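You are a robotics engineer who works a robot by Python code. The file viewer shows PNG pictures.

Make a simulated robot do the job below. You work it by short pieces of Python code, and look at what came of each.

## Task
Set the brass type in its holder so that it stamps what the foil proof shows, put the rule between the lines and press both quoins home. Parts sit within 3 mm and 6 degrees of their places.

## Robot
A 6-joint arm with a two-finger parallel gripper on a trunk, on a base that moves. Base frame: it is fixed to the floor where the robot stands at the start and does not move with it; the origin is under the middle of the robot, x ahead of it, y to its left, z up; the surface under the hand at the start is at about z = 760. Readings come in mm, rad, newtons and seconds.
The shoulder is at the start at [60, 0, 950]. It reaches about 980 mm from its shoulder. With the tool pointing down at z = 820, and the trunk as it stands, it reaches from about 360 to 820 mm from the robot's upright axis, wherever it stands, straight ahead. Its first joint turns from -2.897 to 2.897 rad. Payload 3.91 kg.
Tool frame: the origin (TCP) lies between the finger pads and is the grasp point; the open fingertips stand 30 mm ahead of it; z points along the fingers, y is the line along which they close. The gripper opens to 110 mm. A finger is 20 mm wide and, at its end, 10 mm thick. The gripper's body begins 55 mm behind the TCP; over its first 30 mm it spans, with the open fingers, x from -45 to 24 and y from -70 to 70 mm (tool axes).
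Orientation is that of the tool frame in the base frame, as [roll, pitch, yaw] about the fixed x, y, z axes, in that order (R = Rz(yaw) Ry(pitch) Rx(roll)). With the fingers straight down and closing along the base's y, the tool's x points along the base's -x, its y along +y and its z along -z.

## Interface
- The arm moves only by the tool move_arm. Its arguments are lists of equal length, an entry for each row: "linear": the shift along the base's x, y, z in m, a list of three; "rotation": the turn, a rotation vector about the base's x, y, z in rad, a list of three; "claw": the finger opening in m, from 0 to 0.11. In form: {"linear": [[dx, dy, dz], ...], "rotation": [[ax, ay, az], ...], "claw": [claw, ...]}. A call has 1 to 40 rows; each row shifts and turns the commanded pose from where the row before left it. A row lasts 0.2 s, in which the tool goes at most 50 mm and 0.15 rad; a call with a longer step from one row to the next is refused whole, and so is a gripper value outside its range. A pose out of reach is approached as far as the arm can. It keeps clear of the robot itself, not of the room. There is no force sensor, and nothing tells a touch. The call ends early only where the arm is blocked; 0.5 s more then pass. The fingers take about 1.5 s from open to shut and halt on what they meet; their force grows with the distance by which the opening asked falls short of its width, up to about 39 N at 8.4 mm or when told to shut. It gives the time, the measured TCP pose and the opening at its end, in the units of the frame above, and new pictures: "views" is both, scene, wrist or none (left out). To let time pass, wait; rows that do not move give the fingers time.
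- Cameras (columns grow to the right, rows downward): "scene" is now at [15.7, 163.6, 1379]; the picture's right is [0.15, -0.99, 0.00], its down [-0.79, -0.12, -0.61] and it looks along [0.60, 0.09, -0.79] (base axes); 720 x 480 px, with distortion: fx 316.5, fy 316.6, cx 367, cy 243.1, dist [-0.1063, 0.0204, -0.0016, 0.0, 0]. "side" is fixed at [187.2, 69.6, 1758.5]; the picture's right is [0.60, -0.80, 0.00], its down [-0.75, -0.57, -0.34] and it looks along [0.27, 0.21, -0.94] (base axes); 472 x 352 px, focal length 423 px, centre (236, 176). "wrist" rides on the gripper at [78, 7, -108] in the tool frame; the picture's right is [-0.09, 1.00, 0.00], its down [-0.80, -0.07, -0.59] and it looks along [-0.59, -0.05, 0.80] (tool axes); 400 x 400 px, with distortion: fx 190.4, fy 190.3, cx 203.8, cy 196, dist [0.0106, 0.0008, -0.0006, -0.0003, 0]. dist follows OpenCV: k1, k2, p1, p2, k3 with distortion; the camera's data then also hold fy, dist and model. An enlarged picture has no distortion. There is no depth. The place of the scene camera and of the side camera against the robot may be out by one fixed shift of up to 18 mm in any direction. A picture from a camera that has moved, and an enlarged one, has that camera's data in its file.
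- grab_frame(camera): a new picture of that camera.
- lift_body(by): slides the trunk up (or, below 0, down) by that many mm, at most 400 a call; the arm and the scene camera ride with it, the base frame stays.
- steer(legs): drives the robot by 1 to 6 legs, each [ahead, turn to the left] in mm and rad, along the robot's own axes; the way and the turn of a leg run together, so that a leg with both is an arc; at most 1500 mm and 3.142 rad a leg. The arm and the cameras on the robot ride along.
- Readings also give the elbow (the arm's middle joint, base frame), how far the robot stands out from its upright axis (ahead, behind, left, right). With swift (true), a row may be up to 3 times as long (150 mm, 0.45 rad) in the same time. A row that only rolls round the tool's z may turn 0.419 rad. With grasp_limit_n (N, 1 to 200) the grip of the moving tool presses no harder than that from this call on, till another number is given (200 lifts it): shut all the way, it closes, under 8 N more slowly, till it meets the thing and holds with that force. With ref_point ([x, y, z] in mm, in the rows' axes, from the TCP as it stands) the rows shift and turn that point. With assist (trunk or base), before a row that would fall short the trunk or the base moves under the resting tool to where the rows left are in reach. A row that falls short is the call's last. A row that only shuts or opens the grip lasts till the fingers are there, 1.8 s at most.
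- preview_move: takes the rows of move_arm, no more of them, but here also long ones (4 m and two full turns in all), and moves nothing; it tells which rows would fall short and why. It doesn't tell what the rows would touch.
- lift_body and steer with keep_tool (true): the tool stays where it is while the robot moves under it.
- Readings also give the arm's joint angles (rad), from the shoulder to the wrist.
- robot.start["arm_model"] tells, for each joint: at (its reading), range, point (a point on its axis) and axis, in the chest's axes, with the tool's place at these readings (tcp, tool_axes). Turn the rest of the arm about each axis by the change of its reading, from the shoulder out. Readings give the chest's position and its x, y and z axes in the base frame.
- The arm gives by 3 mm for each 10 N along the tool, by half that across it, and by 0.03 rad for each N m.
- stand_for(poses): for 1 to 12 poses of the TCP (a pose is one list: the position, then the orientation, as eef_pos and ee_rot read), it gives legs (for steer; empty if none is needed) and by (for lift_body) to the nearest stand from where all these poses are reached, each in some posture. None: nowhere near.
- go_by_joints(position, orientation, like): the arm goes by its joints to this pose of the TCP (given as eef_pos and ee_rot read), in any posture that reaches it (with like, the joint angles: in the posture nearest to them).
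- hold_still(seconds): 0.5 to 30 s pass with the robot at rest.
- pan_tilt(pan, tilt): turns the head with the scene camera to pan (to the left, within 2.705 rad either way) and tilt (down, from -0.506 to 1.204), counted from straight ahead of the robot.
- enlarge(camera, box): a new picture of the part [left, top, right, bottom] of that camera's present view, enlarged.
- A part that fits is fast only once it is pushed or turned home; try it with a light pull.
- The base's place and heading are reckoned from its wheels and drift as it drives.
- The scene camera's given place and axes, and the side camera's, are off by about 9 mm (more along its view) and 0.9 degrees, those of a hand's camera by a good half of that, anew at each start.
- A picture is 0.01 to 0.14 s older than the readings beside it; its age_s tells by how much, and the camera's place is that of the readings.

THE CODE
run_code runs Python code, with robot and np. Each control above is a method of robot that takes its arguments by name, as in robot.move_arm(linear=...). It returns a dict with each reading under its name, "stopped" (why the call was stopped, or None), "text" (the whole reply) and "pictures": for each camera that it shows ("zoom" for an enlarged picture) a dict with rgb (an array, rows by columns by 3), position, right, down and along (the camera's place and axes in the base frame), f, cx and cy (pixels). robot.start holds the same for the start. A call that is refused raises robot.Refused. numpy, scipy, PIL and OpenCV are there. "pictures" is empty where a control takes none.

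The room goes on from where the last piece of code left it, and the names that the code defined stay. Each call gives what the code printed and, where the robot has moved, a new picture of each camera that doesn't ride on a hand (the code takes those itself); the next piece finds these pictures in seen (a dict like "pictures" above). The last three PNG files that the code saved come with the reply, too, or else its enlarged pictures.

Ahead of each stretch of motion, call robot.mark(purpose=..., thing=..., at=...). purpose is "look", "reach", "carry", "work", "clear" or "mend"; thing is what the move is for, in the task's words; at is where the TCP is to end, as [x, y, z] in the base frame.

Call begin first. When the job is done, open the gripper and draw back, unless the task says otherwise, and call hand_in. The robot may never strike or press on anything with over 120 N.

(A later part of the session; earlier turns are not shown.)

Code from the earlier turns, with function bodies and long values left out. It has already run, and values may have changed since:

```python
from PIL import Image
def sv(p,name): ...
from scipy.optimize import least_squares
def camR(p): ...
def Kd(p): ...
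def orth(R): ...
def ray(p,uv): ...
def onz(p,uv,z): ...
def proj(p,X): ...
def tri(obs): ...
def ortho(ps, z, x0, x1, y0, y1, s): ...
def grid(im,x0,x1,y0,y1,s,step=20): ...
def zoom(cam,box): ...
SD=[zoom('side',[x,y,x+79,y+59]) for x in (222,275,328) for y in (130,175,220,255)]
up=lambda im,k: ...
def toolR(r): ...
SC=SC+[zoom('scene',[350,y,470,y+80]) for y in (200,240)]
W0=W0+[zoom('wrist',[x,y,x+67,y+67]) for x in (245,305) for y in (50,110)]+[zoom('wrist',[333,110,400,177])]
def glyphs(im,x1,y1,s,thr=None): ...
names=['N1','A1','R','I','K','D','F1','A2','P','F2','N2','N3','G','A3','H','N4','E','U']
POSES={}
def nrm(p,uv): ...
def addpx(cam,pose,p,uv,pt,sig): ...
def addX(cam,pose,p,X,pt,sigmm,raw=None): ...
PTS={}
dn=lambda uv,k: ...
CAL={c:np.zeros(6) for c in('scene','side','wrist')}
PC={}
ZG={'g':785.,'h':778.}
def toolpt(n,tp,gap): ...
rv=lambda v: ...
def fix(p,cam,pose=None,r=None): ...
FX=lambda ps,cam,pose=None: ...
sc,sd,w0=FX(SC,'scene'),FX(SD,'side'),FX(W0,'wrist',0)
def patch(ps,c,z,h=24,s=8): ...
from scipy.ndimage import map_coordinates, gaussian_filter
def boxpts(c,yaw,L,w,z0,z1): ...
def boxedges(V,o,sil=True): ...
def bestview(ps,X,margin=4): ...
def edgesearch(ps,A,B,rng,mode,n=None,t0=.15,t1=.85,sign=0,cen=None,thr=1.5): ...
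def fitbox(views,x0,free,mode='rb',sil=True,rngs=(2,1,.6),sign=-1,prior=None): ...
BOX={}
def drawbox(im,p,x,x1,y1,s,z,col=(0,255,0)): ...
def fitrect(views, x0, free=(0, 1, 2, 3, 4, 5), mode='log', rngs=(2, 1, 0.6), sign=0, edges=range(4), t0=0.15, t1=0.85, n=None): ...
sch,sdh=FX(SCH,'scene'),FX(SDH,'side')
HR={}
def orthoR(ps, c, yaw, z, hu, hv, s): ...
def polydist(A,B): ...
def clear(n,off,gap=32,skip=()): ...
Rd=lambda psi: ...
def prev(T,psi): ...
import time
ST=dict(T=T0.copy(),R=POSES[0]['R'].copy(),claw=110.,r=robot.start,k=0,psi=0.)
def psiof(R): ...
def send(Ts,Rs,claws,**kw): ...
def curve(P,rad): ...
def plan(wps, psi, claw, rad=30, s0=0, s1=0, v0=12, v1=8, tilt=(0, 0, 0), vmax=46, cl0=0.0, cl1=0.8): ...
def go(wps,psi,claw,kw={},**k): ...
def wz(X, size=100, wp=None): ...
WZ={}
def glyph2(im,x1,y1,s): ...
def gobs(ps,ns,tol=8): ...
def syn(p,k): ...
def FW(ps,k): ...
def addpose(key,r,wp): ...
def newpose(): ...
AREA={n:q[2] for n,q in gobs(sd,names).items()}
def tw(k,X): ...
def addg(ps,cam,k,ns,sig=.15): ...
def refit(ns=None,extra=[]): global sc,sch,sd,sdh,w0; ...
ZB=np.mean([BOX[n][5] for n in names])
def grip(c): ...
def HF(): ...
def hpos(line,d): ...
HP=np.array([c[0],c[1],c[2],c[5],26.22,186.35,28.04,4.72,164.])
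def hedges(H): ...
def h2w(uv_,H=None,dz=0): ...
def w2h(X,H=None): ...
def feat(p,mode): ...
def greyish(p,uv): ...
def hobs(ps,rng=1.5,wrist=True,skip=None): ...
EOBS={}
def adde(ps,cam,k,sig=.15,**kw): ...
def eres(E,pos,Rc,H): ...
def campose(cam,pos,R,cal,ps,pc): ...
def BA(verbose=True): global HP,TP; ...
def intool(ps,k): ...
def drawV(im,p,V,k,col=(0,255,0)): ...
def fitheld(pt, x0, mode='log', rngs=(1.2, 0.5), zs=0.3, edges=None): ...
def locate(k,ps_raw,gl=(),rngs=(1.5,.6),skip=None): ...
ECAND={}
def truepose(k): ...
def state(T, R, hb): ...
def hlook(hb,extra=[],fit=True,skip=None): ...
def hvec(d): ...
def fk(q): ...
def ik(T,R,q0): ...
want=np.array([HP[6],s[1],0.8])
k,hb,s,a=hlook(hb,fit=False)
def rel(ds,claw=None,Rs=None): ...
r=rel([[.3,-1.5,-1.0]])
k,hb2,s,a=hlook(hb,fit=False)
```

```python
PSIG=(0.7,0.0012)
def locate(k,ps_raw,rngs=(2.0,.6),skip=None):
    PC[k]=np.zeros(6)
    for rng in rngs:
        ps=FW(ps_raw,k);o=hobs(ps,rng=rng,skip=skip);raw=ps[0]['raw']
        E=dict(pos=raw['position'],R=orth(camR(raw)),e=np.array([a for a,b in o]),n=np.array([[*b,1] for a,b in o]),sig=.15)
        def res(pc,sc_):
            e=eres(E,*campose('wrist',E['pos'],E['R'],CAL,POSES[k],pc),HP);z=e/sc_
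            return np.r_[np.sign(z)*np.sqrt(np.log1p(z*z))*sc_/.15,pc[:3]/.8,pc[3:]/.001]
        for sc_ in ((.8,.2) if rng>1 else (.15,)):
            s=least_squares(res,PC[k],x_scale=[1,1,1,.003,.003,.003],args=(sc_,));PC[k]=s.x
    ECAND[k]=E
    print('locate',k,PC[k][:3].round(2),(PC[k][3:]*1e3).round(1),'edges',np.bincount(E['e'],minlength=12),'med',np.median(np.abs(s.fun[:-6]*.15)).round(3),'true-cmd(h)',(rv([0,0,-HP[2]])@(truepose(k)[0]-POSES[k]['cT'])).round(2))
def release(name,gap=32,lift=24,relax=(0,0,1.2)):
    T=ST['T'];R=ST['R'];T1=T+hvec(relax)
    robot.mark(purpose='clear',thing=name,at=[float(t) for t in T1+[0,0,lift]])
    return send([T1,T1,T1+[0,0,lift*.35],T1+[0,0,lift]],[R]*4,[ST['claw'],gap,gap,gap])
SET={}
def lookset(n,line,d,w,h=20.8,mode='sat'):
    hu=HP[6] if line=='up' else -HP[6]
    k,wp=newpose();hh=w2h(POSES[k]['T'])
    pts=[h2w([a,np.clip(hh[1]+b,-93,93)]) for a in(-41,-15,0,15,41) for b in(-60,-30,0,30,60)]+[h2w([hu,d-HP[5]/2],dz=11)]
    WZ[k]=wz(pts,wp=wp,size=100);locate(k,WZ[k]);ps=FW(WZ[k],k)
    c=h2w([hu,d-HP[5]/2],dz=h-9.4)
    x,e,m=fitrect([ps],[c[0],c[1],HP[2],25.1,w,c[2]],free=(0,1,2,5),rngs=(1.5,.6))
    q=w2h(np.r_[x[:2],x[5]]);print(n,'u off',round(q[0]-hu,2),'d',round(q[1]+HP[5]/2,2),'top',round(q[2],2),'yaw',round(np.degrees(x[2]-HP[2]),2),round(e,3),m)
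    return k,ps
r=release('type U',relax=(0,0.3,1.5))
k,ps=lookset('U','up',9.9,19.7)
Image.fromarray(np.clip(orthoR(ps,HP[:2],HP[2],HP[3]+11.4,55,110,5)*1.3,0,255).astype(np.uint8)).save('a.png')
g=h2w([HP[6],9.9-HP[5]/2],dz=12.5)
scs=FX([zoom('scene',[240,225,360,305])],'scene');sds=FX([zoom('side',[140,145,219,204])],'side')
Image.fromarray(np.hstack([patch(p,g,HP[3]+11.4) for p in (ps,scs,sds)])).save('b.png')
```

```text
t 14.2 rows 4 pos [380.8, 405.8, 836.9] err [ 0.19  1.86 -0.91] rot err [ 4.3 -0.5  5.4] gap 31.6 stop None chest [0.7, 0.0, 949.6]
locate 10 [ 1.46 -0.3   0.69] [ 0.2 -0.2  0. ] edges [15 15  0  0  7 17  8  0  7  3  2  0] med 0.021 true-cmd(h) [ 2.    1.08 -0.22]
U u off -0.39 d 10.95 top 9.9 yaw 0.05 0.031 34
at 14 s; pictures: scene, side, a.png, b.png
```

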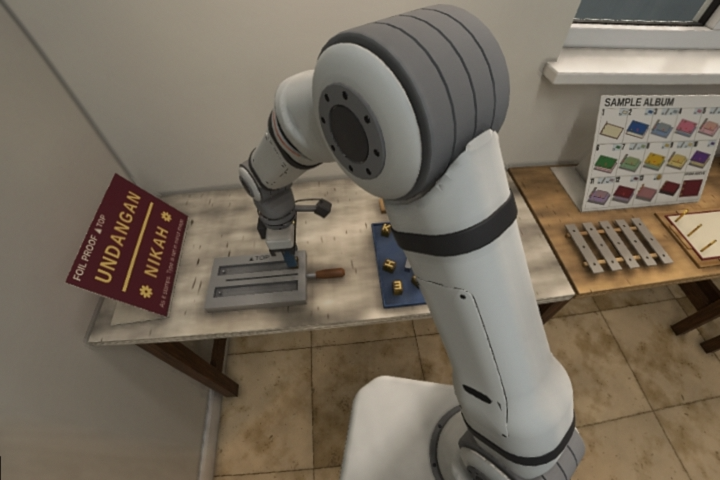

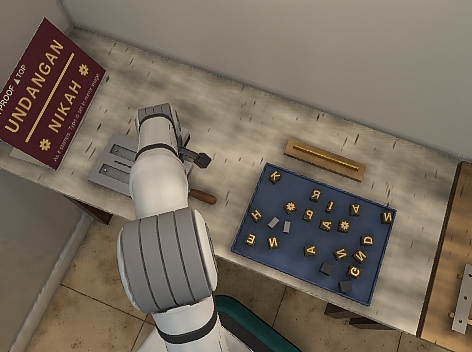

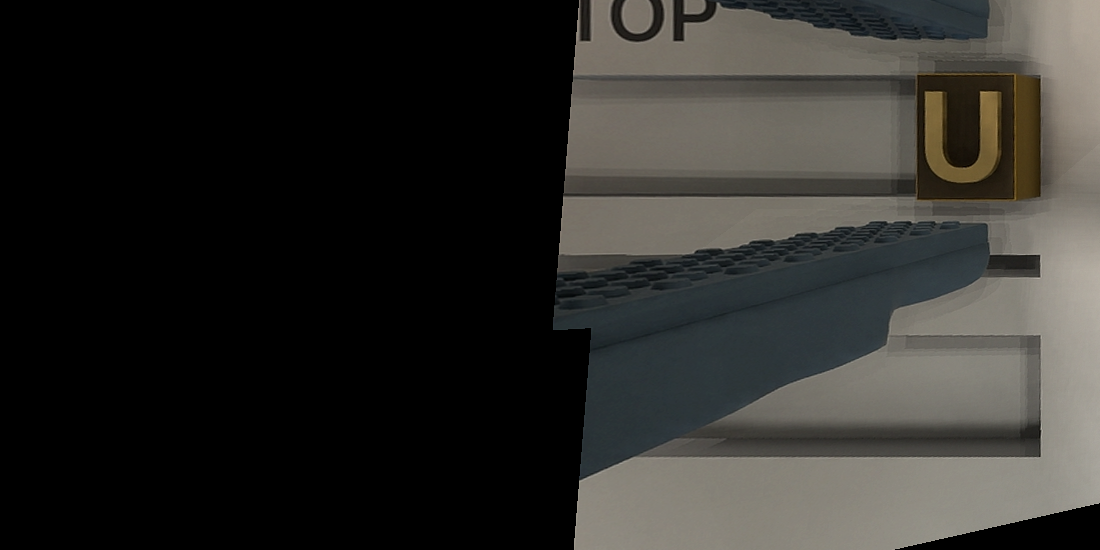

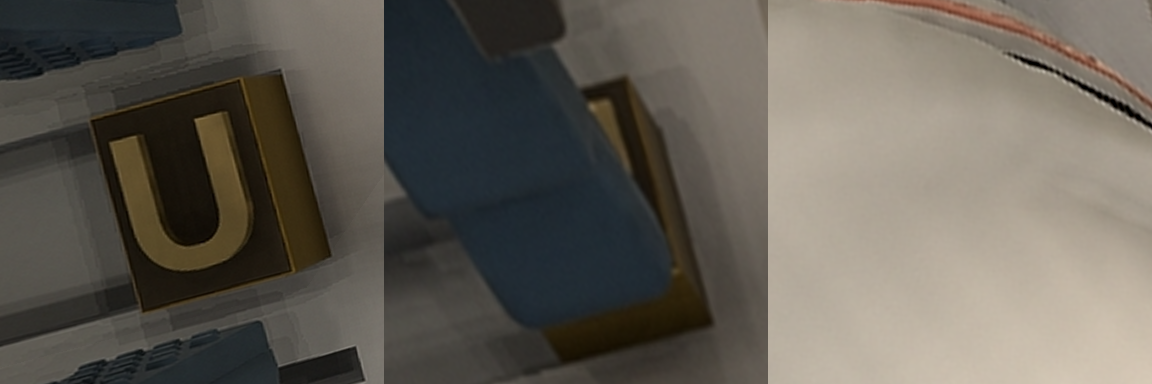

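```python
refit_h=HR.copy()
HR['up']=np.r_[h2w([HP[6],0])[:2],HP[2],HP[4],HP[5],HP[3]];HR['low']=np.r_[h2w([-HP[6],0])[:2],HP[2],HP[4],HP[5],HP[3]]
def refit_tray(ns):
    global sc,sd,w0,ZB
    sc,sd,w0=FX(SC,'scene'),FX(SD,'side'),FW(W0,0)
    for n in ns:
        x=BOX[n]
        if n in names: BOX[n],e,k=fitbox([sd,sc,w0] if n!='I' else [sd,sc],x,range(7),rngs=(1,.6))
        else:
            y,e,k=fitrect([sd,sc,w0],np.r_[x[:5],x[6]],sign=-1,rngs=(1,.7));BOX[n]=np.r_[y[:5],x[5],y[5]]
    ZB=np.mean([BOX[n][5] for n in names])
refit_tray(list(BOX));print(ZB)
WID=dict(N=19.7,U=19.7,D=19.7,A=20.5,G=20.95,K=19.75,H=19.75,F=21.7,I=11.45,S=12.75,Q=20.0)
HGT=lambda n:{'S':18.0,'Q':19.3}.get(n[0],20.8)
INTRAY=set(names)-{'U'}
LAB=dict(F='flower',S='space',Q='quoin')
label=lambda n:LAB.get(n[0],'type '+n[0])
def loctray(k,wp,skip):
    ns=[n for n in INTRAY if n!=skip];X=np.array([PTS['g'+n] for n in ns]);cc=(X-wp['position'])@camR(wp)
    ns=[n for n,c in zip(ns,cc) if c[2]>40 and abs(c[0]/c[2])<.95 and -.95<c[1]/c[2]<.17]
    PC[k]=np.zeros(6)
    if not ns: return
    WZ[k]=wz([PTS['g'+n] for n in ns],wp=wp,size=110);ps=FW(WZ[k],k);o={n:q for n,q in gobs(ps,ns,tol=4).items() if .93<q[2]/AREA[n]<1.14}
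    if not o: return
    raw=ps[0]['raw'];N=np.array([(np.r_[q[:2],PTS['g'+n][2]]-ps[0]['position'])@orth(camR(ps[0])) for n,q in o.items()]);N=N[:,:2]/N[:,2:];X=np.array([PTS['g'+n] for n in o])
    def res(pc):
        pos,Rc=campose('wrist',raw['position'],orth(camR(raw)),CAL,POSES[k],pc);c=(X-pos)@Rc
        return np.r_[((c[:,:2]/c[:,2:]-N)*c[:,2:]/.15).ravel(),pc[:3]/.8,pc[3:]/.001]
    s=least_squares(res,PC[k],x_scale=[1,1,1,.003,.003,.003],loss='soft_l1',f_scale=2);PC[k]=s.x
    print('tray locate',list(o),PC[k][:3].round(2),'res',np.abs(s.fun[:-6]*.15).max().round(2),'true-cmd',(truepose(k)[0]-POSES[k]['cT']).round(2))
def pick(n,psi_deg,xoff,tip=12.3,gap=32.5,hold=19,zt=862):
    x=BOX[n];psi=x[2]+np.pi/2+np.pi*np.round((np.radians(psi_deg)-x[2]-np.pi/2)/np.pi);R=Rd(psi)
    T=np.r_[x[:2],ZB+tip+30]-R[:,0]*xoff
    robot.mark(purpose='reach',thing=label(n),at=[float(t) for t in T])
    Ts,Rs,cl=plan([np.r_[ST['T'][:2],zt],np.r_[T[:2],zt],T],psi,gap,s0=5,s1=35,v0=18,v1=6)
    r=send(Ts+[T,T],Rs+[R,R],cl+[gap,hold]);ST['psi']=psi;INTRAY.discard(n)
    k,wp=newpose();loctray(k,wp,n);Tt,Rt=truepose(k)
    b=Rt.T@(np.r_[x[:2],ZB]-Tt);print('psi',np.degrees(psi).round(1),'piece in tool',b.round(2),'j',r['joint angles'])
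    hb=np.array([b[0],0,np.pi/2,25.1,WID[n[0]],-b[2],-b[2]+HGT(n)])
    B=zoom('wrist',[175,138,242,205]);pt=intool(FW([B],k),k)
    h2,e,m=fitheld(pt,hb);print('held',h2.round(2),round(e,3),m)
    im=np.clip(up(B['rgb'],1.5)*1.5,0,255).astype(np.uint8);drawV(im,pt[0],boxpts(h2[:2],*h2[2:]),1.5);Image.fromarray(im).save('b.png')
    return h2
def holderview(name='c.png',z=11.4,s=5):
    global scs,sds
    scs=FX([zoom('scene',[x,235,x+120,315]) for x in(195,215)],'scene');sds=FX([zoom('side',[x,y,x+79,y+59]) for x,y in((85,130),(125,145))],'side')
    Image.fromarray(np.clip(np.vstack([orthoR(ps,HP[:2],HP[2],HP[3]+z,52,105,s) for ps in(scs,sds)])*1.25,0,255).astype(np.uint8)).save(name)
hb=pick('N4',138,1.5)
holderview()
c=h2w([HP[6]-.4,9.9-HP[5]/2],dz=11.4)
x,e,m=fitrect([scs,sds,ps],[c[0],c[1],HP[2],25.1,19.7,c[2]],free=(0,1,2,5),rngs=(1.2,.6));print(w2h(np.r_[x[:2],x[5]])+[-HP[6],HP[5]/2,0],e,m)
for cam,q in(('scene',scs),('side',sds)):
    o=hobs(q,rng=1.5,wrist=False);E=dict(e=np.array([a for a,b in o]),n=np.array([[*b,1] for a,b in o]));e=eres(E,q[0]['position'],camR(q[0]),HP)
    print(cam,[round(float(np.median(e[E['e']==i])),2) if (E['e']==i).any() else None for i in range(12)])
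```

```text
765.4244932242242
t 18.0 rows 12 pos [382.8, 123.3, 806.0] err [-0.15 -1.28 -1.72] rot err [-4.8  1.5  0.4] gap 24.8 stop None chest [0.6, -0.1, 949.6]
tray locate ['F2', 'A3', 'H'] [0.4  0.56 0.78] res 0.08 true-cmd [ 0.26 -0.73 -0.95]
psi 138.7 piece in tool [ 0.77 -0.51 41.35] j [-0.367, 0.274, 0.0, 2.398, -0.005, 0.471, -2.049]
held [  1.17   0.13   1.56  25.1   19.7  -41.26 -20.46] 0.092 40
[-0.3995 10.4649 10.7179] 0.14972066574075377 102
scene [-0.05, -0.01, -0.03, -0.04, -0.0, 0.02, 0.01, 0.04, -0.02, 0.07, 0.14, -0.04]
side [-0.03, 0.0, None, -0.06, -0.02, -0.02, -0.07, 0.0, 0.01, -0.01, 0.03, -0.06]
at 18 s; pictures: scene, side, b.png, c.png
```

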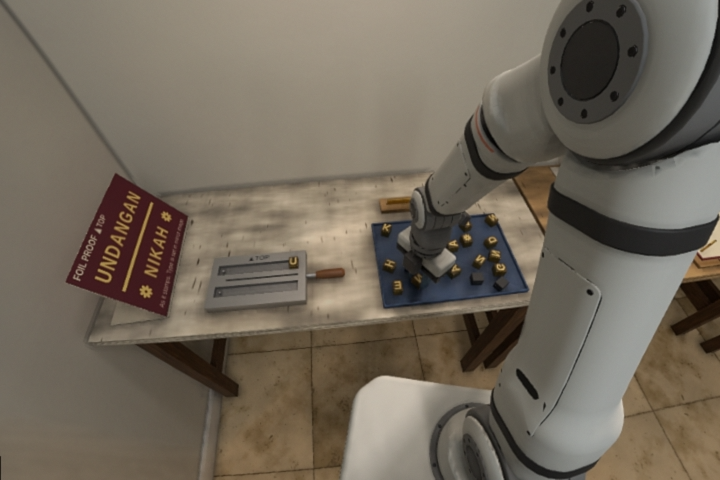

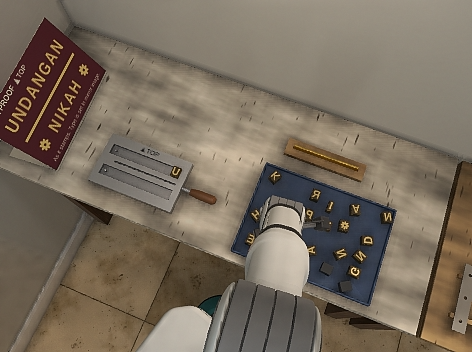

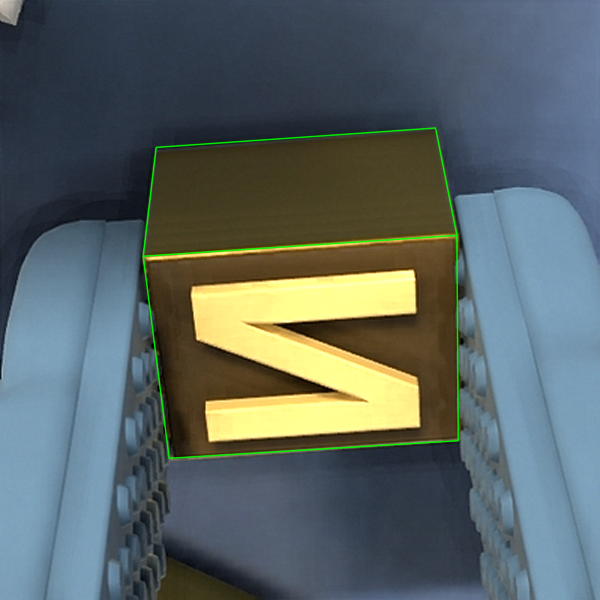

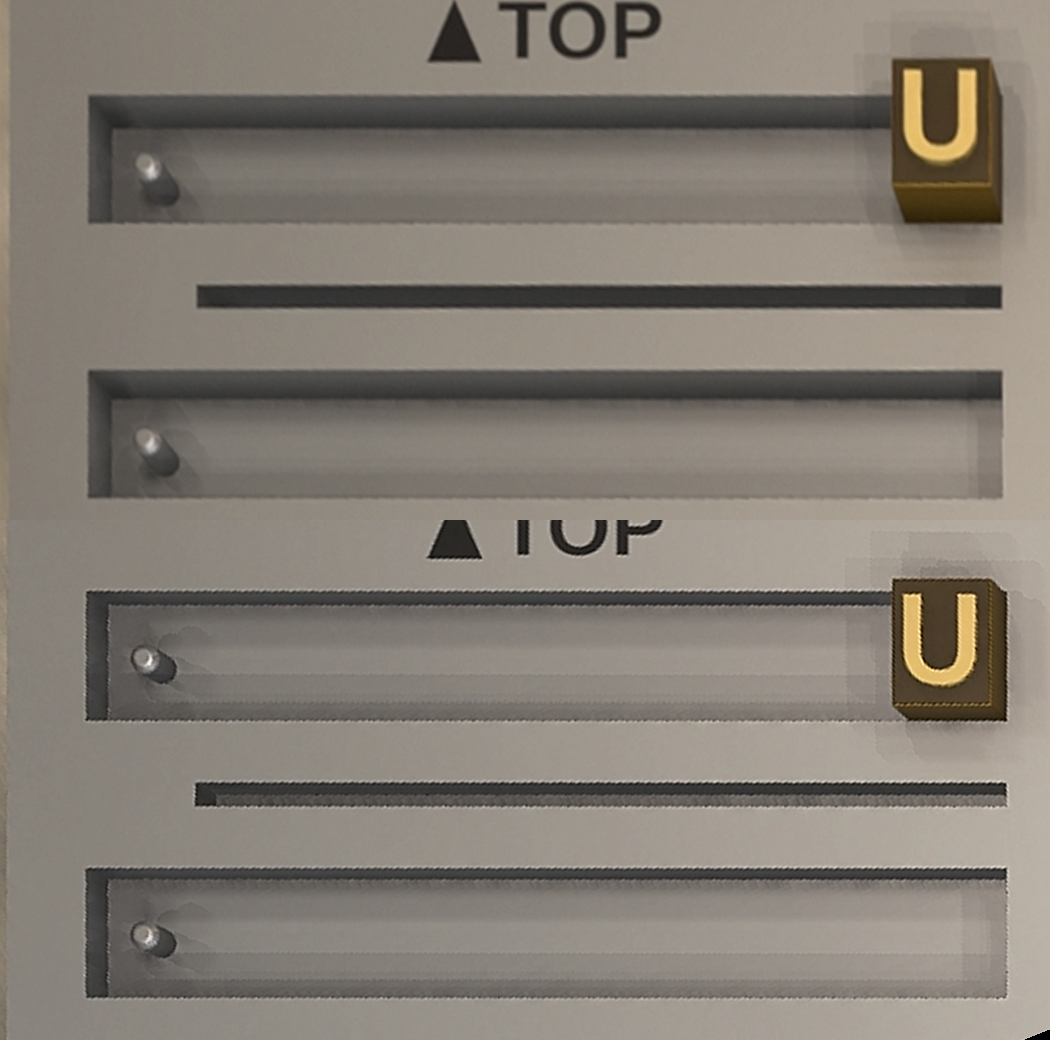

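```python
def glyphpos(n,d,line,views):
    hu=HP[6] if line=='up' else -HP[6];g=h2w([hu,d-HP[5]/2],dz=12.8);obs=[]
    for ps in views:
        q=glyph2(ortho(ps,g[2],g[0]-22,g[0]+22,g[1]-22,g[1]+22,6),g[0]+22,g[1]+22,6)
        if not len(q): return None
        q=q[np.argmin(np.linalg.norm(q[:,:2]-g[:2],axis=1))];X=np.r_[q[:2],g[2]];obs.append((ps[0],proj(ps[0],X)[0]))
    X,e=tri(obs);return w2h(X)+[-hu,HP[5]/2,0],e
print(glyphpos('U',10,'up',[scs,sds]),ZG['g']-ZB)
TH=0.13;FLOOR=-9.45
def Ptool(hb,R,sg):
    c=[np.array([hb[0],-hb[1]+a*12.55,-hb[5]]) for a in(1,-1)];return max(c,key=lambda p:sg*(R@p)@hvec([1,0,0]))
def carry(n,hb,line,d,psi_deg,dh=2.2,zt=868):
    sg=1 if line=='up' else -1;psi=HP[2]+np.pi/2*np.sign(psi_deg);tilt=hvec([0,sg*TH,0]);R=rv(tilt)@Rd(psi)
    P=h2w([sg*(HP[6]+HP[4]/2-2.0),d+dh-HP[5]/2],dz=3.0);T=P-R@Ptool(hb,R,sg)
    robot.mark(purpose='carry',thing=label(n),at=[float(t) for t in h2w([sg*HP[6],d-HP[5]/2],dz=FLOOR-hb[5])])
    go([np.r_[ST['T'][:2],zt],np.r_[T[:2]+hvec([0,3,0])[:2],zt],T],psi,ST['claw'],s0=18,s1=22,tilt=tilt,v0=10,v1=6)
    k,h2,s,a=hlook(hb);Tt,Rt=truepose(k);Pm=w2h(Tt+Rt@Ptool(h2,Rt,sg))
    print('low edge: from wall',round(HP[6]+HP[4]/2-sg*Pm[0],2),'d-target',round(Pm[1]+HP[5]/2-d,2),'z',round(Pm[2],2))
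    return k,h2
def insert(n,k,hb,line,d,dh=2.0,zend=FLOOR+.15):
    sg=1 if line=='up' else -1;Tt,Rt=truepose(k);off=ST['T']-Tt;Pt=Ptool(hb,Rt,sg);uw=HP[6]+HP[4]/2;Ts=[];Rs=[]
    for th,du,dv,z in[(TH,-2,dh,0),(TH,-2,dh,-1.9),(TH,-.7,dh,-2),(TH,.35,dh,-2.1),(TH/2,.35,dh,-2.3),(0,.2,dh,-3.5),(0,-.55,dh*.7,-7),(0,-.55,0,zend+.8),(0,-.55,0,zend)]:
        R=rv(hvec([0,sg*th,0]))@Rd(ST['psi']);Ts.append(h2w([sg*(uw+du),d+dv-HP[5]/2],dz=z)-R@Pt+off);Rs.append(R)
    send(Ts,Rs,[ST['claw']]*len(Ts))
    k,h2,s,a=hlook(hb,fit=False);print('IN: u off',round(s[0]-sg*HP[6],2),'d-target',round(s[1]+HP[5]/2-d,2),'z',round(s[2],2))
    return k,s,a
def places(seq,start=.25,g=.3):
    out=[];p=start
    for n in seq: out.append(p+WID[n]/2);p+=WID[n]+g
    return out
D1=places('UNDANGAN',.1,.32);D2=places('FSNIKAHSF',.2,.33);print(np.round(D1,2),np.round(D2,2))
k,hb=carry('N4',hb,'up',D1[1],105)
```

```text
(array([-0.8517,  9.7987, 13.3095]), [0.03, 0.03]) 22.260938037228357
[  9.95  29.97  49.99  70.41  90.83 111.47 132.52 152.94] [ 11.05  28.6   45.16  61.06  76.99  97.45 117.9  134.48 152.04]
t 20.8 rows 12 pos [376.9, 429.8, 828.3] err [-1.89 -1.15  1.54] rot err [ 3.3 -0.6  2.8] gap 24.8 stop None chest [0.7, 0.0, 949.7]
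locate 12 [ 1.56  0.9  -0.68] [-0.  -0.2 -0.6] edges [ 7  4  0  0 11 16  8  0  7  7  2  0] med 0.019 true-cmd(h) [-0.39 -0.15  0.87]
held [  1.23  -0.08   1.58  25.1   19.7  -41.15 -20.35] 0.115 38
bottom u,v,z [ 26.17 -61.15   5.62] d_right 22.19 turn mrad [  2.9 128.8  15.4]
low edge: from wall 2.54 d-target 2.1 z 4.01
at 21 s; pictures: scene, side, a.png
```

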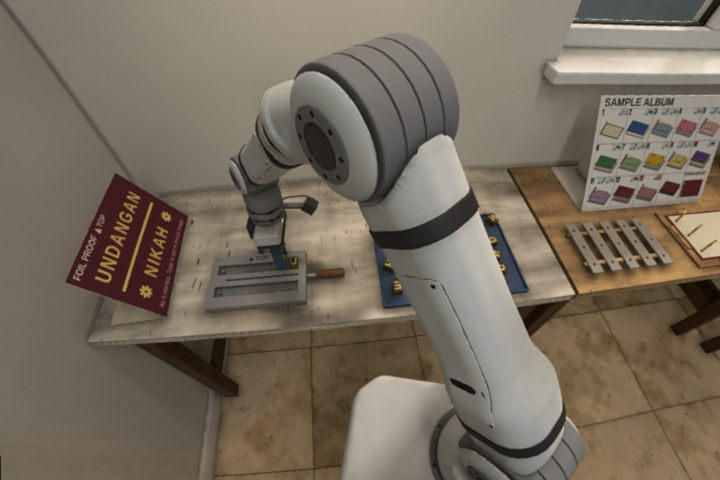

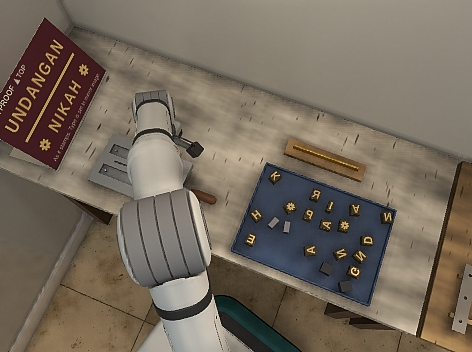

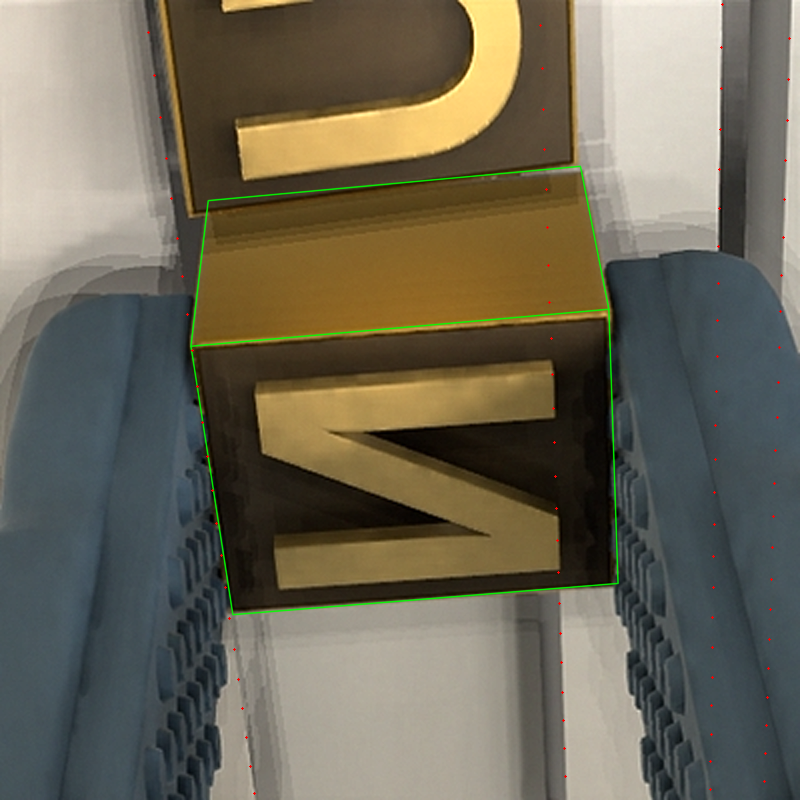

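```python
FLOOR=-9.0
_fh=fitheld
def fitheld(pt,x0,mode='log',rngs=(1.2,.5),zs=0.3):
    x=np.array(x0,float);x[2]=np.pi/2
    def mk(y): return boxpts([y[0],y[1]],x[2],x[3],x[4],x[5]+y[2],x[6]+y[2])
    y=np.array([x[0],x[1],0])
    for rng in rngs:
        V=mk(y);M=[]
        for a,b in boxedges(V,pt[0]['position'],False):
            if abs(V[a,2]-V[b,2])<1 and abs(V[a,0]-V[b,0])>5: continue
            vert=abs(V[a,2]-V[b,2])>1
            lo,hi=(a,b) if V[a,2]<V[b,2] else (b,a)
            M+=[(lo,hi,m) for m in edgesearch(pt,V[lo],V[hi],rng,mode,n=8,t0=.08,t1=.5 if vert else .92)]
        def res(y):
            V=mk(y);return np.r_[[(proj(m[0],V[a]+(V[b]-V[a])*m[1])[0]-m[2])@m[3]/m[4] for a,b,m in M],y[2]/zs*.3]
        s=least_squares(res,y,loss='cauchy',f_scale=.15);y=s.x
    z=x.copy();z[:2]=y[:2];z[5:]+=y[2]
    return z,np.median(np.abs(s.fun)),len(M)
hb[2]=np.pi/2;hb[1]=0
k,s,a=insert('N4',k,hb,'up',D1[1],zend=FLOOR+.15)
```

```text
t 22.9 rows 9 pos [374.6, 427.9, 813.2] err [-1.35 -0.2   0.57] rot err [-1.9  3.2  1.8] gap 24.8 stop None chest [0.3, -0.2, 949.7]
locate 13 [1.4  0.41 0.44] [ 0.  -0.1 -0.4] edges [ 3  2  0  0 13 14  8  0  5  8  2  0] med 0.014 true-cmd(h) [0.1  0.19 1.  ]
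bottom u,v,z [ 28.42 -62.91  -8.71] d_right 20.43 turn mrad [-0.5  3.1  1.4]
IN: u off 0.38 d-target 0.31 z -8.71
at 23 s; pictures: scene, side, a.png
```

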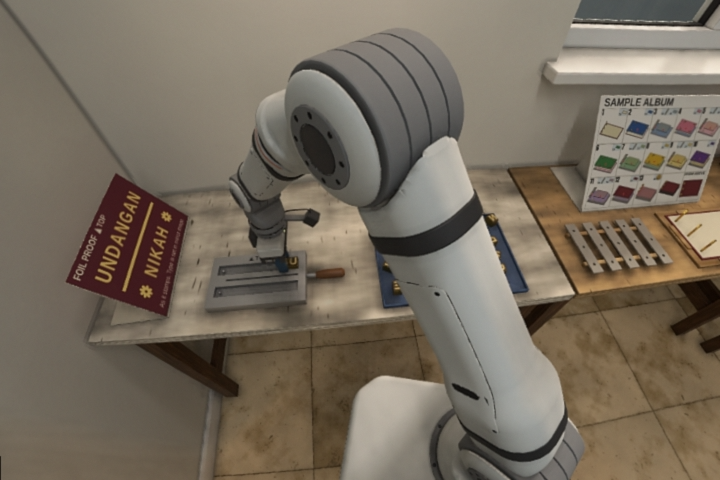

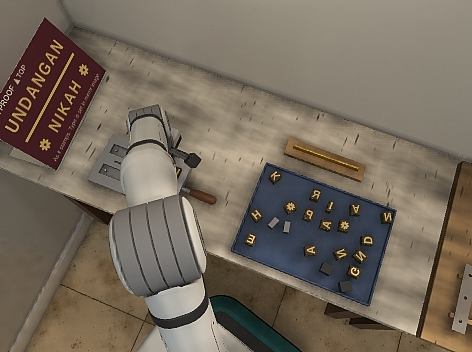

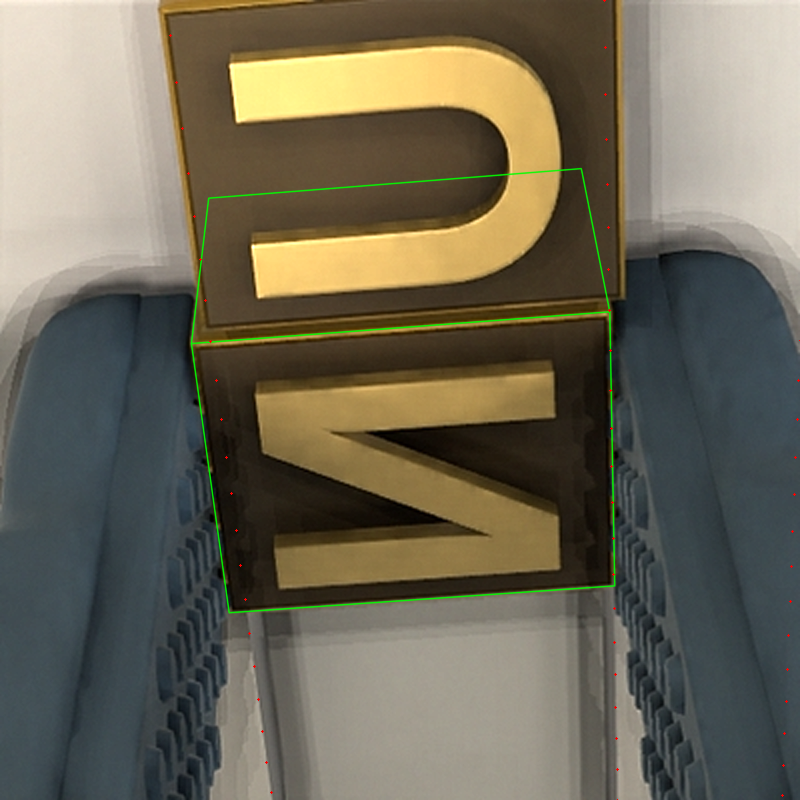

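```python
def relax():
    k=ST['k'];e=rv([0,0,-HP[2]])@(truepose(k)[0]-POSES[k]['cT']);return (0,0,max(0,min(2,e[2]-.6)))
release('type N',relax=relax())
hb=pick('D',31,1.8);holderview()
print([glyphpos(n,d,'up',[scs,sds])[0].round(2) for n,d in zip('UN',D1)])
assert 24<ST['r']['finger_gap']<26
k,hb=carry('D',hb,'up',D1[2],105,dh=3.5)
```

```text
t 24.6 rows 4 pos [374.8, 430.2, 837.4] err [-1.15  2.1   0.36] rot err [-0.9  3.5  1.8] gap 31.8 stop None chest [0.8, 0.1, 949.6]
t 29.0 rows 17 pos [520.0, -45.2, 807.4] err [ 0.37 -0.29 -0.32] rot err [-2.4  0.9 -0.1] gap 24.9 stop None chest [0.8, -0.1, 949.7]
tray locate ['A2', 'P', 'N3', 'F1'] [-0.06  0.2   0.39] res 0.03 true-cmd [ 0.31 -0.09  0.07]
psi 31.2 piece in tool [ 1.93  0.35 42.37] j [0.096, 0.468, 0.0, 2.046, -0.007, 0.63, -0.635]
held [  2.83  -0.03   1.57  25.1   19.7  -42.35 -21.55] 0.101 40
[array([-0.83,  9.79, 13.29]), array([ 0.41, 30.46, 13.44])]
t 32.6 rows 16 pos [372.5, 453.2, 825.7] err [-0.54  0.   -2.12] rot err [-1.4  1.3 -2.2] gap 24.9 stop None chest [0.8, 0.0, 949.7]
locate 15 [-0.03  0.78  2.98] [-0.9  0.1 -1.4] edges [ 9  0  1  0  0 25  0  0  0  0  1  0] med 0.066 true-cmd(h) [-0.34  0.9   0.85]
held [  3.02  -0.08   1.57  25.1   19.7  -42.34 -21.54] 0.146 38
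bottom u,v,z [ 26.25 -39.     5.52] d_right 44.35 turn mrad [ -0.5 131.4  -4.8]
low edge: from wall 2.47 d-target 4.15 z 3.87
at 33 s; pictures: scene, side, b.png, c.png, a.png
```

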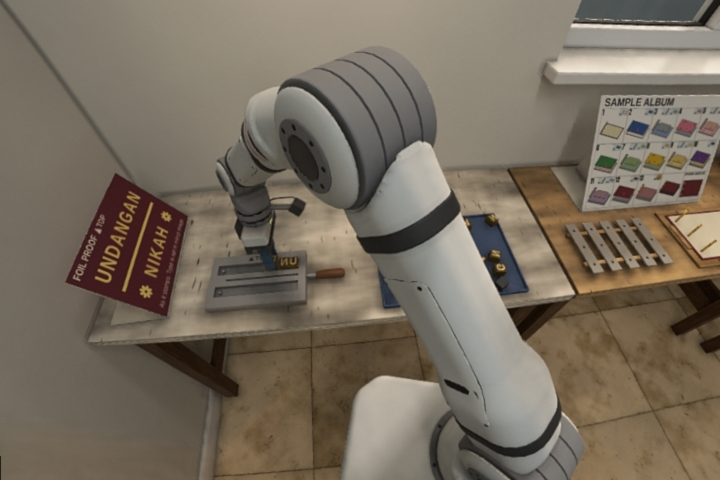

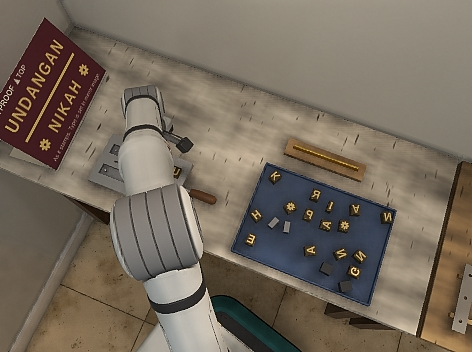

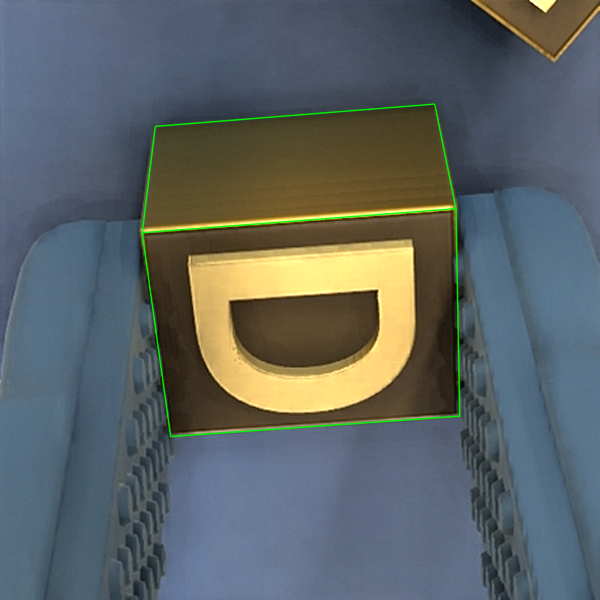

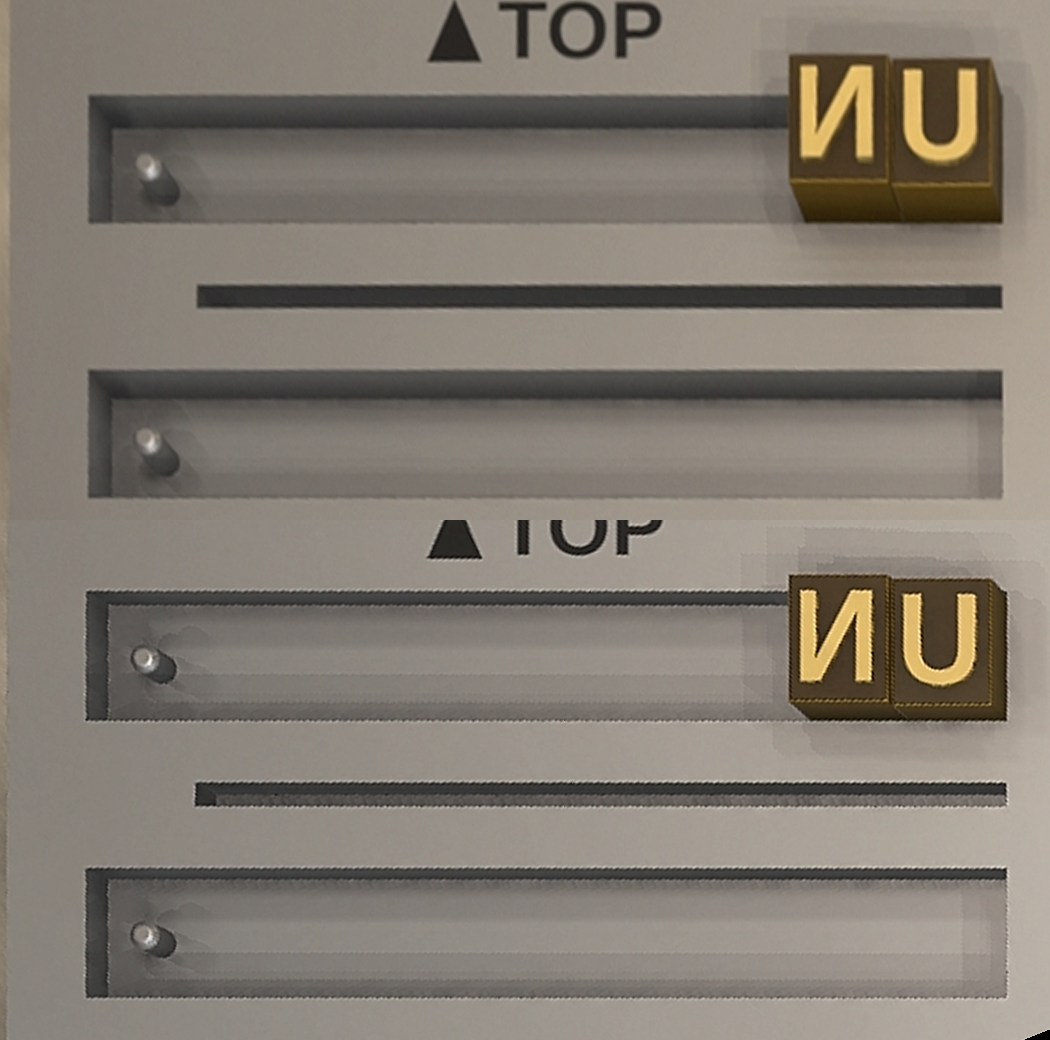

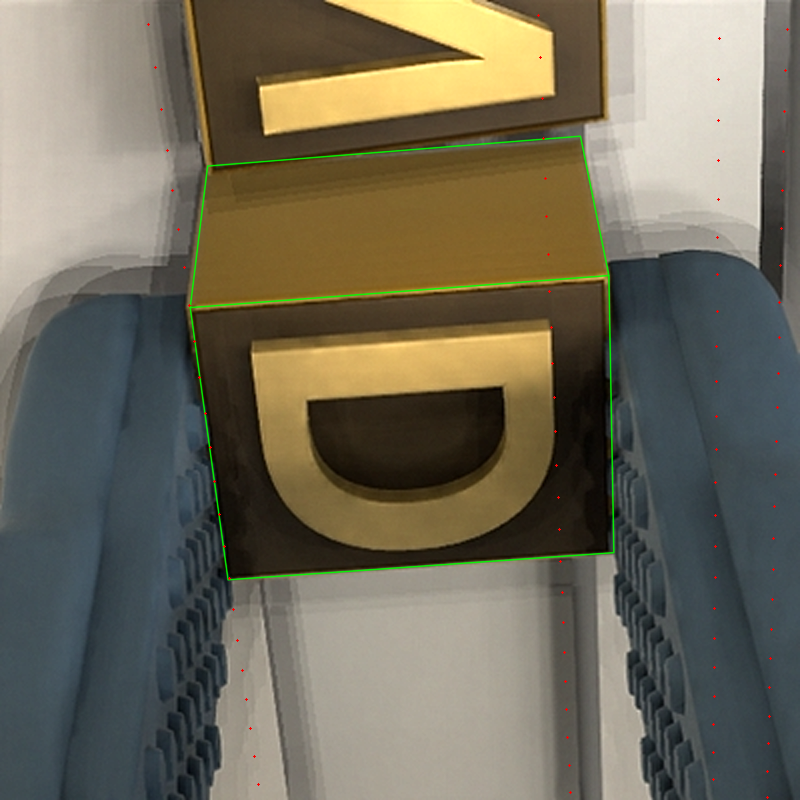

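```python
def coarse(k,ps_raw):
    ps=FW(ps_raw,k);prof=[]
    for i,(ax,val,a,b,sg) in enumerate(hedges(HP)):
        mk=lambda t,o=0:h2w([val+o,t] if ax==0 else [t,val+o]);L=b-a;m=min(2/L,.35)
        for t in np.linspace(a+m*L,b-m*L,max(2,int(L/(5 if ax==0 else 2.5)))):
            X=mk(t);cc=(X-ps[0]['position'])@camR(ps[0])
            if cc[2]<0 or cc[1]/cc[2]>0.19-0.05*cc[0]/cc[2]: continue
            p=bestview(ps,X,8)
            if p is None: continue
            uv=proj(p,[X,mk(t+1),mk(t,sg)]+[X-hvec(e) for e in np.eye(3)]);d=uv[1]-uv[0];e=d/np.linalg.norm(d);nn=np.array([-e[1],e[0]])
            if (uv[2]-uv[0])@nn<0: nn=-nn
            s_=p['f']/cc[2];ss=np.arange(-8,8.01,.1);q=uv[0]+(ss*s_)[:,None]*nn;F=feat(p,'lin')
            pr=np.array([map_coordinates(F[...,c],[q[:,1],q[:,0]],order=1,mode='nearest') for c in range(3)]).T
            I=pr.mean(1);sat=(pr[:,0]-pr[:,2])/(pr[:,0]+pr[:,2]+10);ok=(sat>-.03)&(sat<.17)
            g=np.clip(np.roll(I,-3)-np.roll(I,3),0,20)*np.roll(ok,-8)*np.roll(ok,3)*(np.roll(I,-8)>50);g[:8]=0;g[-8:]=0
            prof.append((ss,g,(uv[3:]-uv[0])@nn/s_))
    G=np.stack(np.meshgrid(*[np.arange(-4.5,4.51,.25)]*3,indexing='ij'),-1).reshape(-1,3)
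    sc_=sum(np.interp(G@J,ss,g,0,0) for ss,g,J in prof)-3*(G**2).sum(1)
    return hvec(G[np.argmax(sc_)])
def locate(k,ps_raw,rngs=(.8,.5),skip=None):
    P=POSES[k];PC[k]=np.zeros(6);PC[k][:3]=.5*(P['cT']-P['T']);p0=PC[k][:3].copy()
    PC[k][:3]+=coarse(k,ps_raw)
    for rng in rngs:
        ps=FW(ps_raw,k);o=hobs(ps,rng=rng,skip=skip);raw=ps[0]['raw']
        E=dict(pos=raw['position'],R=orth(camR(raw)),e=np.array([a for a,b in o]),n=np.array([[*b,1] for a,b in o]),sig=.15)
        def res(pc,sc_):
            e=eres(E,*campose('wrist',E['pos'],E['R'],CAL,POSES[k],pc),HP);z=e/sc_
            return np.r_[np.sign(z)*np.sqrt(np.log1p(z*z))*sc_/.15,(pc[:3]-p0)/1.,pc[3:]/.001]
        s=least_squares(res,PC[k],x_scale=[1,1,1,.003,.003,.003],args=(.2,));PC[k]=s.x
    ECAND[k]=E;cnt=np.bincount(E['e'],minlength=12);med=np.median(np.abs(s.fun[:-6]*.15))
    ST['ok']=bool(med<.05 and cnt.sum()>25 and (cnt[[0,1,4,5,8,9]]>=3).sum()>=3 and cnt[[2,3,6,7,10,11]].sum()>=2)
    print('locate',k,PC[k][:3].round(2),(PC[k][3:]*1e3).round(1),'edges',cnt,'med',med.round(3),'true-cmd(h)',(rv([0,0,-HP[2]])@(truepose(k)[0]-POSES[k]['cT'])).round(2),'OK' if ST['ok'] else 'DOUBT')
def report(k,hb,line,d):
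    sg=1 if line=='up' else -1;Tt,Rt=truepose(k);Pm=w2h(Tt+Rt@Ptool(hb,Rt,sg))
    print('low edge: from wall',round(HP[6]+HP[4]/2-sg*Pm[0],2),'d-target',round(Pm[1]+HP[5]/2-d,2),'z',round(Pm[2],2))
k,hb,s,a=hlook(hb);report(k,hb,'up',D1[2])
print(POSES[k]['cam']-(POSES[k]['T']+POSES[k]['R']@np.array([79,6.7,-107])))
```

```text
locate 16 [ 1.96  1.66 -0.46] [ 0.7 -0.2  0. ] edges [15 12  0  0 17 28  0  0 11 14  2  0] med 0.025 true-cmd(h) [ 1.81  1.23 -2.58] OK
held [  3.04  -0.07   1.57  25.1   19.7  -42.31 -21.51] 0.156 38
bottom u,v,z [ 28.45 -38.64   2.1 ] d_right 44.71 turn mrad [  0.9 130.7  -3.2]
low edge: from wall 0.26 d-target 4.53 z 0.46
[-1.5123  2.1897  0.9485]
at 33 s; pictures: a.png
```

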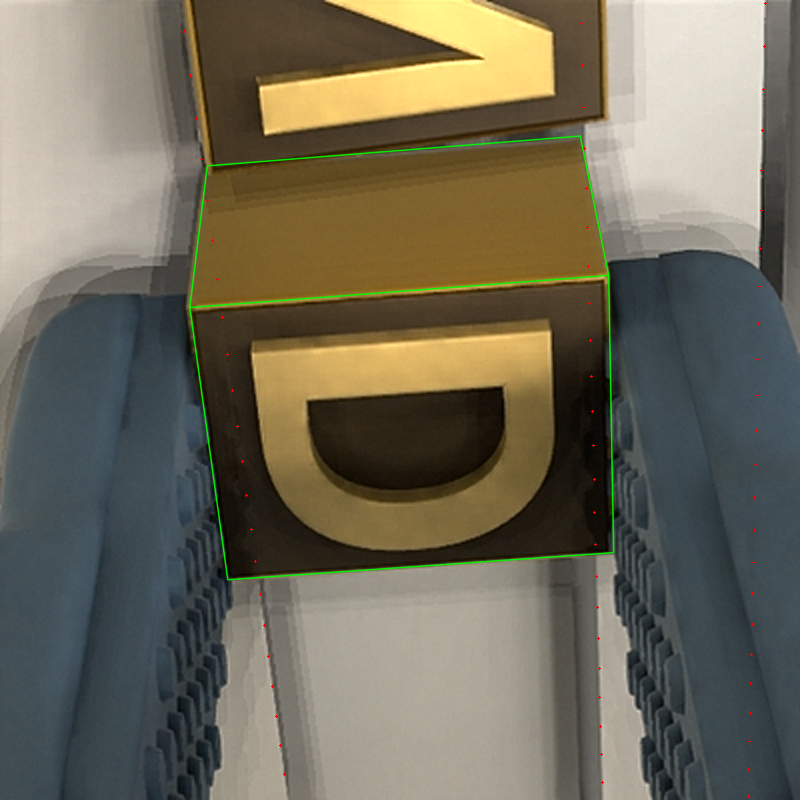

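```python
k,s,a=insert('D',k,hb,'up',D1[2],zend=FLOOR+.15)
for kk in (5,6,7,8,9,10,12,13,16,k): EOBS[('wrist',kk)]=dict(ECAND[kk],sig=.25)
t0=time.time();BA();print(time.time()-t0)
def sync():
    HR['up']=np.r_[h2w([HP[6],0])[:2],HP[2],HP[4],HP[5],HP[3]];HR['low']=np.r_[h2w([-HP[6],0])[:2],HP[2],HP[4],HP[5],HP[3]]
    refit_tray(list(BOX));print('ZB',ZB,'ZG',ZG)
sync()
```

```text
t 34.6 rows 9 pos [369.3, 446.3, 818.1] err [ 0.78 -0.98  0.86] rot err [ 0.7 -2.5 -2.2] gap 24.9 stop None chest [0.7, 0.1, 949.7]
locate 17 [ 0.91  2.25 -0.39] [ 0.3 -0.1  0. ] edges [10 10  0  0 17 25  8  0 10 13  2  0] med 0.025 true-cmd(h) [1.97 0.78 0.47] OK
bottom u,v,z [ 28.34 -43.61  -5.8 ] d_right 39.74 turn mrad [ 1.1 -3.2 -2.8]
IN: u off 0.31 d-target -0.4 z -5.8
cost 42.8 1606
scene [-11.8033  -2.7579  -2.0673  -0.0012  -0.0128  -0.0062] sd [0.7039 0.9294 1.1021 0.0009 0.001  0.0009]
side [-3.1176 -6.0789 19.8522 -0.0122 -0.006  -0.0021] sd [1.0412 1.3081 1.438  0.0013 0.0011 0.0011]
wrist [-4.4671  1.4206  5.6259 -0.0029 -0.0001 -0.0035] sd [0.1262 0.6368 0.8994 0.0011 0.0009 0.001 ]
{'sx': 23.17, 'sz': -64.53, 'so': 45.99, 'si': 25.23, 'lx': 24.46, 'ly': 6.52, 'lz': -88.49, 'pw': 9.55, 'pd': 0.72, 'pz': 29.33} {'g': np.float64(788.4386894466248)}
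H [331.3128 479.3907   0.2677 782.112   26.1946 186.0532  27.9881   4.798  163.9789] [0.2901 0.3779 0.0011 1.1085 0.0421 0.2547 0.0411 0.0339 0.2673]
pose 0 [-0.1   0.16 -0.03] [-0.9  0.  -0. ]
pose 1 [-0.01 -0.59 -0.51] [0.5 0.6 0.5]
pose 2 [-0.03  0.17 -0.07] [ 0.   0.  -0.3]
pose 3 [-0.15  0.08 -0.05] [-0.  0.  0.]
pose 4 [-1.04 -0.56  0.22] [-0.  -0.1  0.2]
pose 5 [-1.04  0.14  0.05] [0.  0.1 0.1]
pose 6 [ 0.55 -0.92  0.55] [-0.1  0.2 -0.4]
pose 7 [-0.66 -0.42  0.48] [-0.   0.2 -0. ]
pose 8 [ 0.35  0.18 -0.62] [-0.  -0.1 -0.1]
pose 9 [-0.28  0.12 -0.18] [0.1 0.  0.3]
pose 10 [ 0.49 -0.79  0.75] [0.  0.  0.2]
pose 12 [ 0.5   0.29 -0.5 ] [-0.  -0.2 -0.3]
pose 13 [ 0.4  -0.14  0.55] [-0.   0.1 -0.2]
pose 16 [ 0.86  1.   -0.32] [ 0.4 -0.2  0.2]
pose 17 [-0.08  1.63 -0.23] [ 0.2 -0.1  0.2]
{('scene', 0): 0.053, ('side', 0): 0.02, ('wrist', 0): 0.033, ('wrist', 1): 0.019, ('scene', 1): 0.071, ('wrist', 2): 0.011, ('wrist', 3): 0.006, ('scene', 0, 'e'): 0.05, ('side', 0, 'e'): 0.023, ('wrist', 4, 'e'): 0.018, ('wrist', 5, 'e'): 0.011, ('wrist', 6, 'e'): 0.017, ('wrist', 7, 'e'): 0.016, ('wrist', 8, 'e'): 0.014, ('wrist', 9, 'e'): 0.024, ('wrist', 10, 'e'): 0.017, ('wrist', 12, 'e'): 0.016, ('wrist', 13, 'e'): 0.013, ('wrist', 16, 'e'): 0.021, ('wrist', 17, 'e'): 0.02}
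3.835089921951294
ZB 766.2141525459388 ZG {'g': np.float64(788.4386894466248)}
at 35 s; pictures: scene, side, a.png
```

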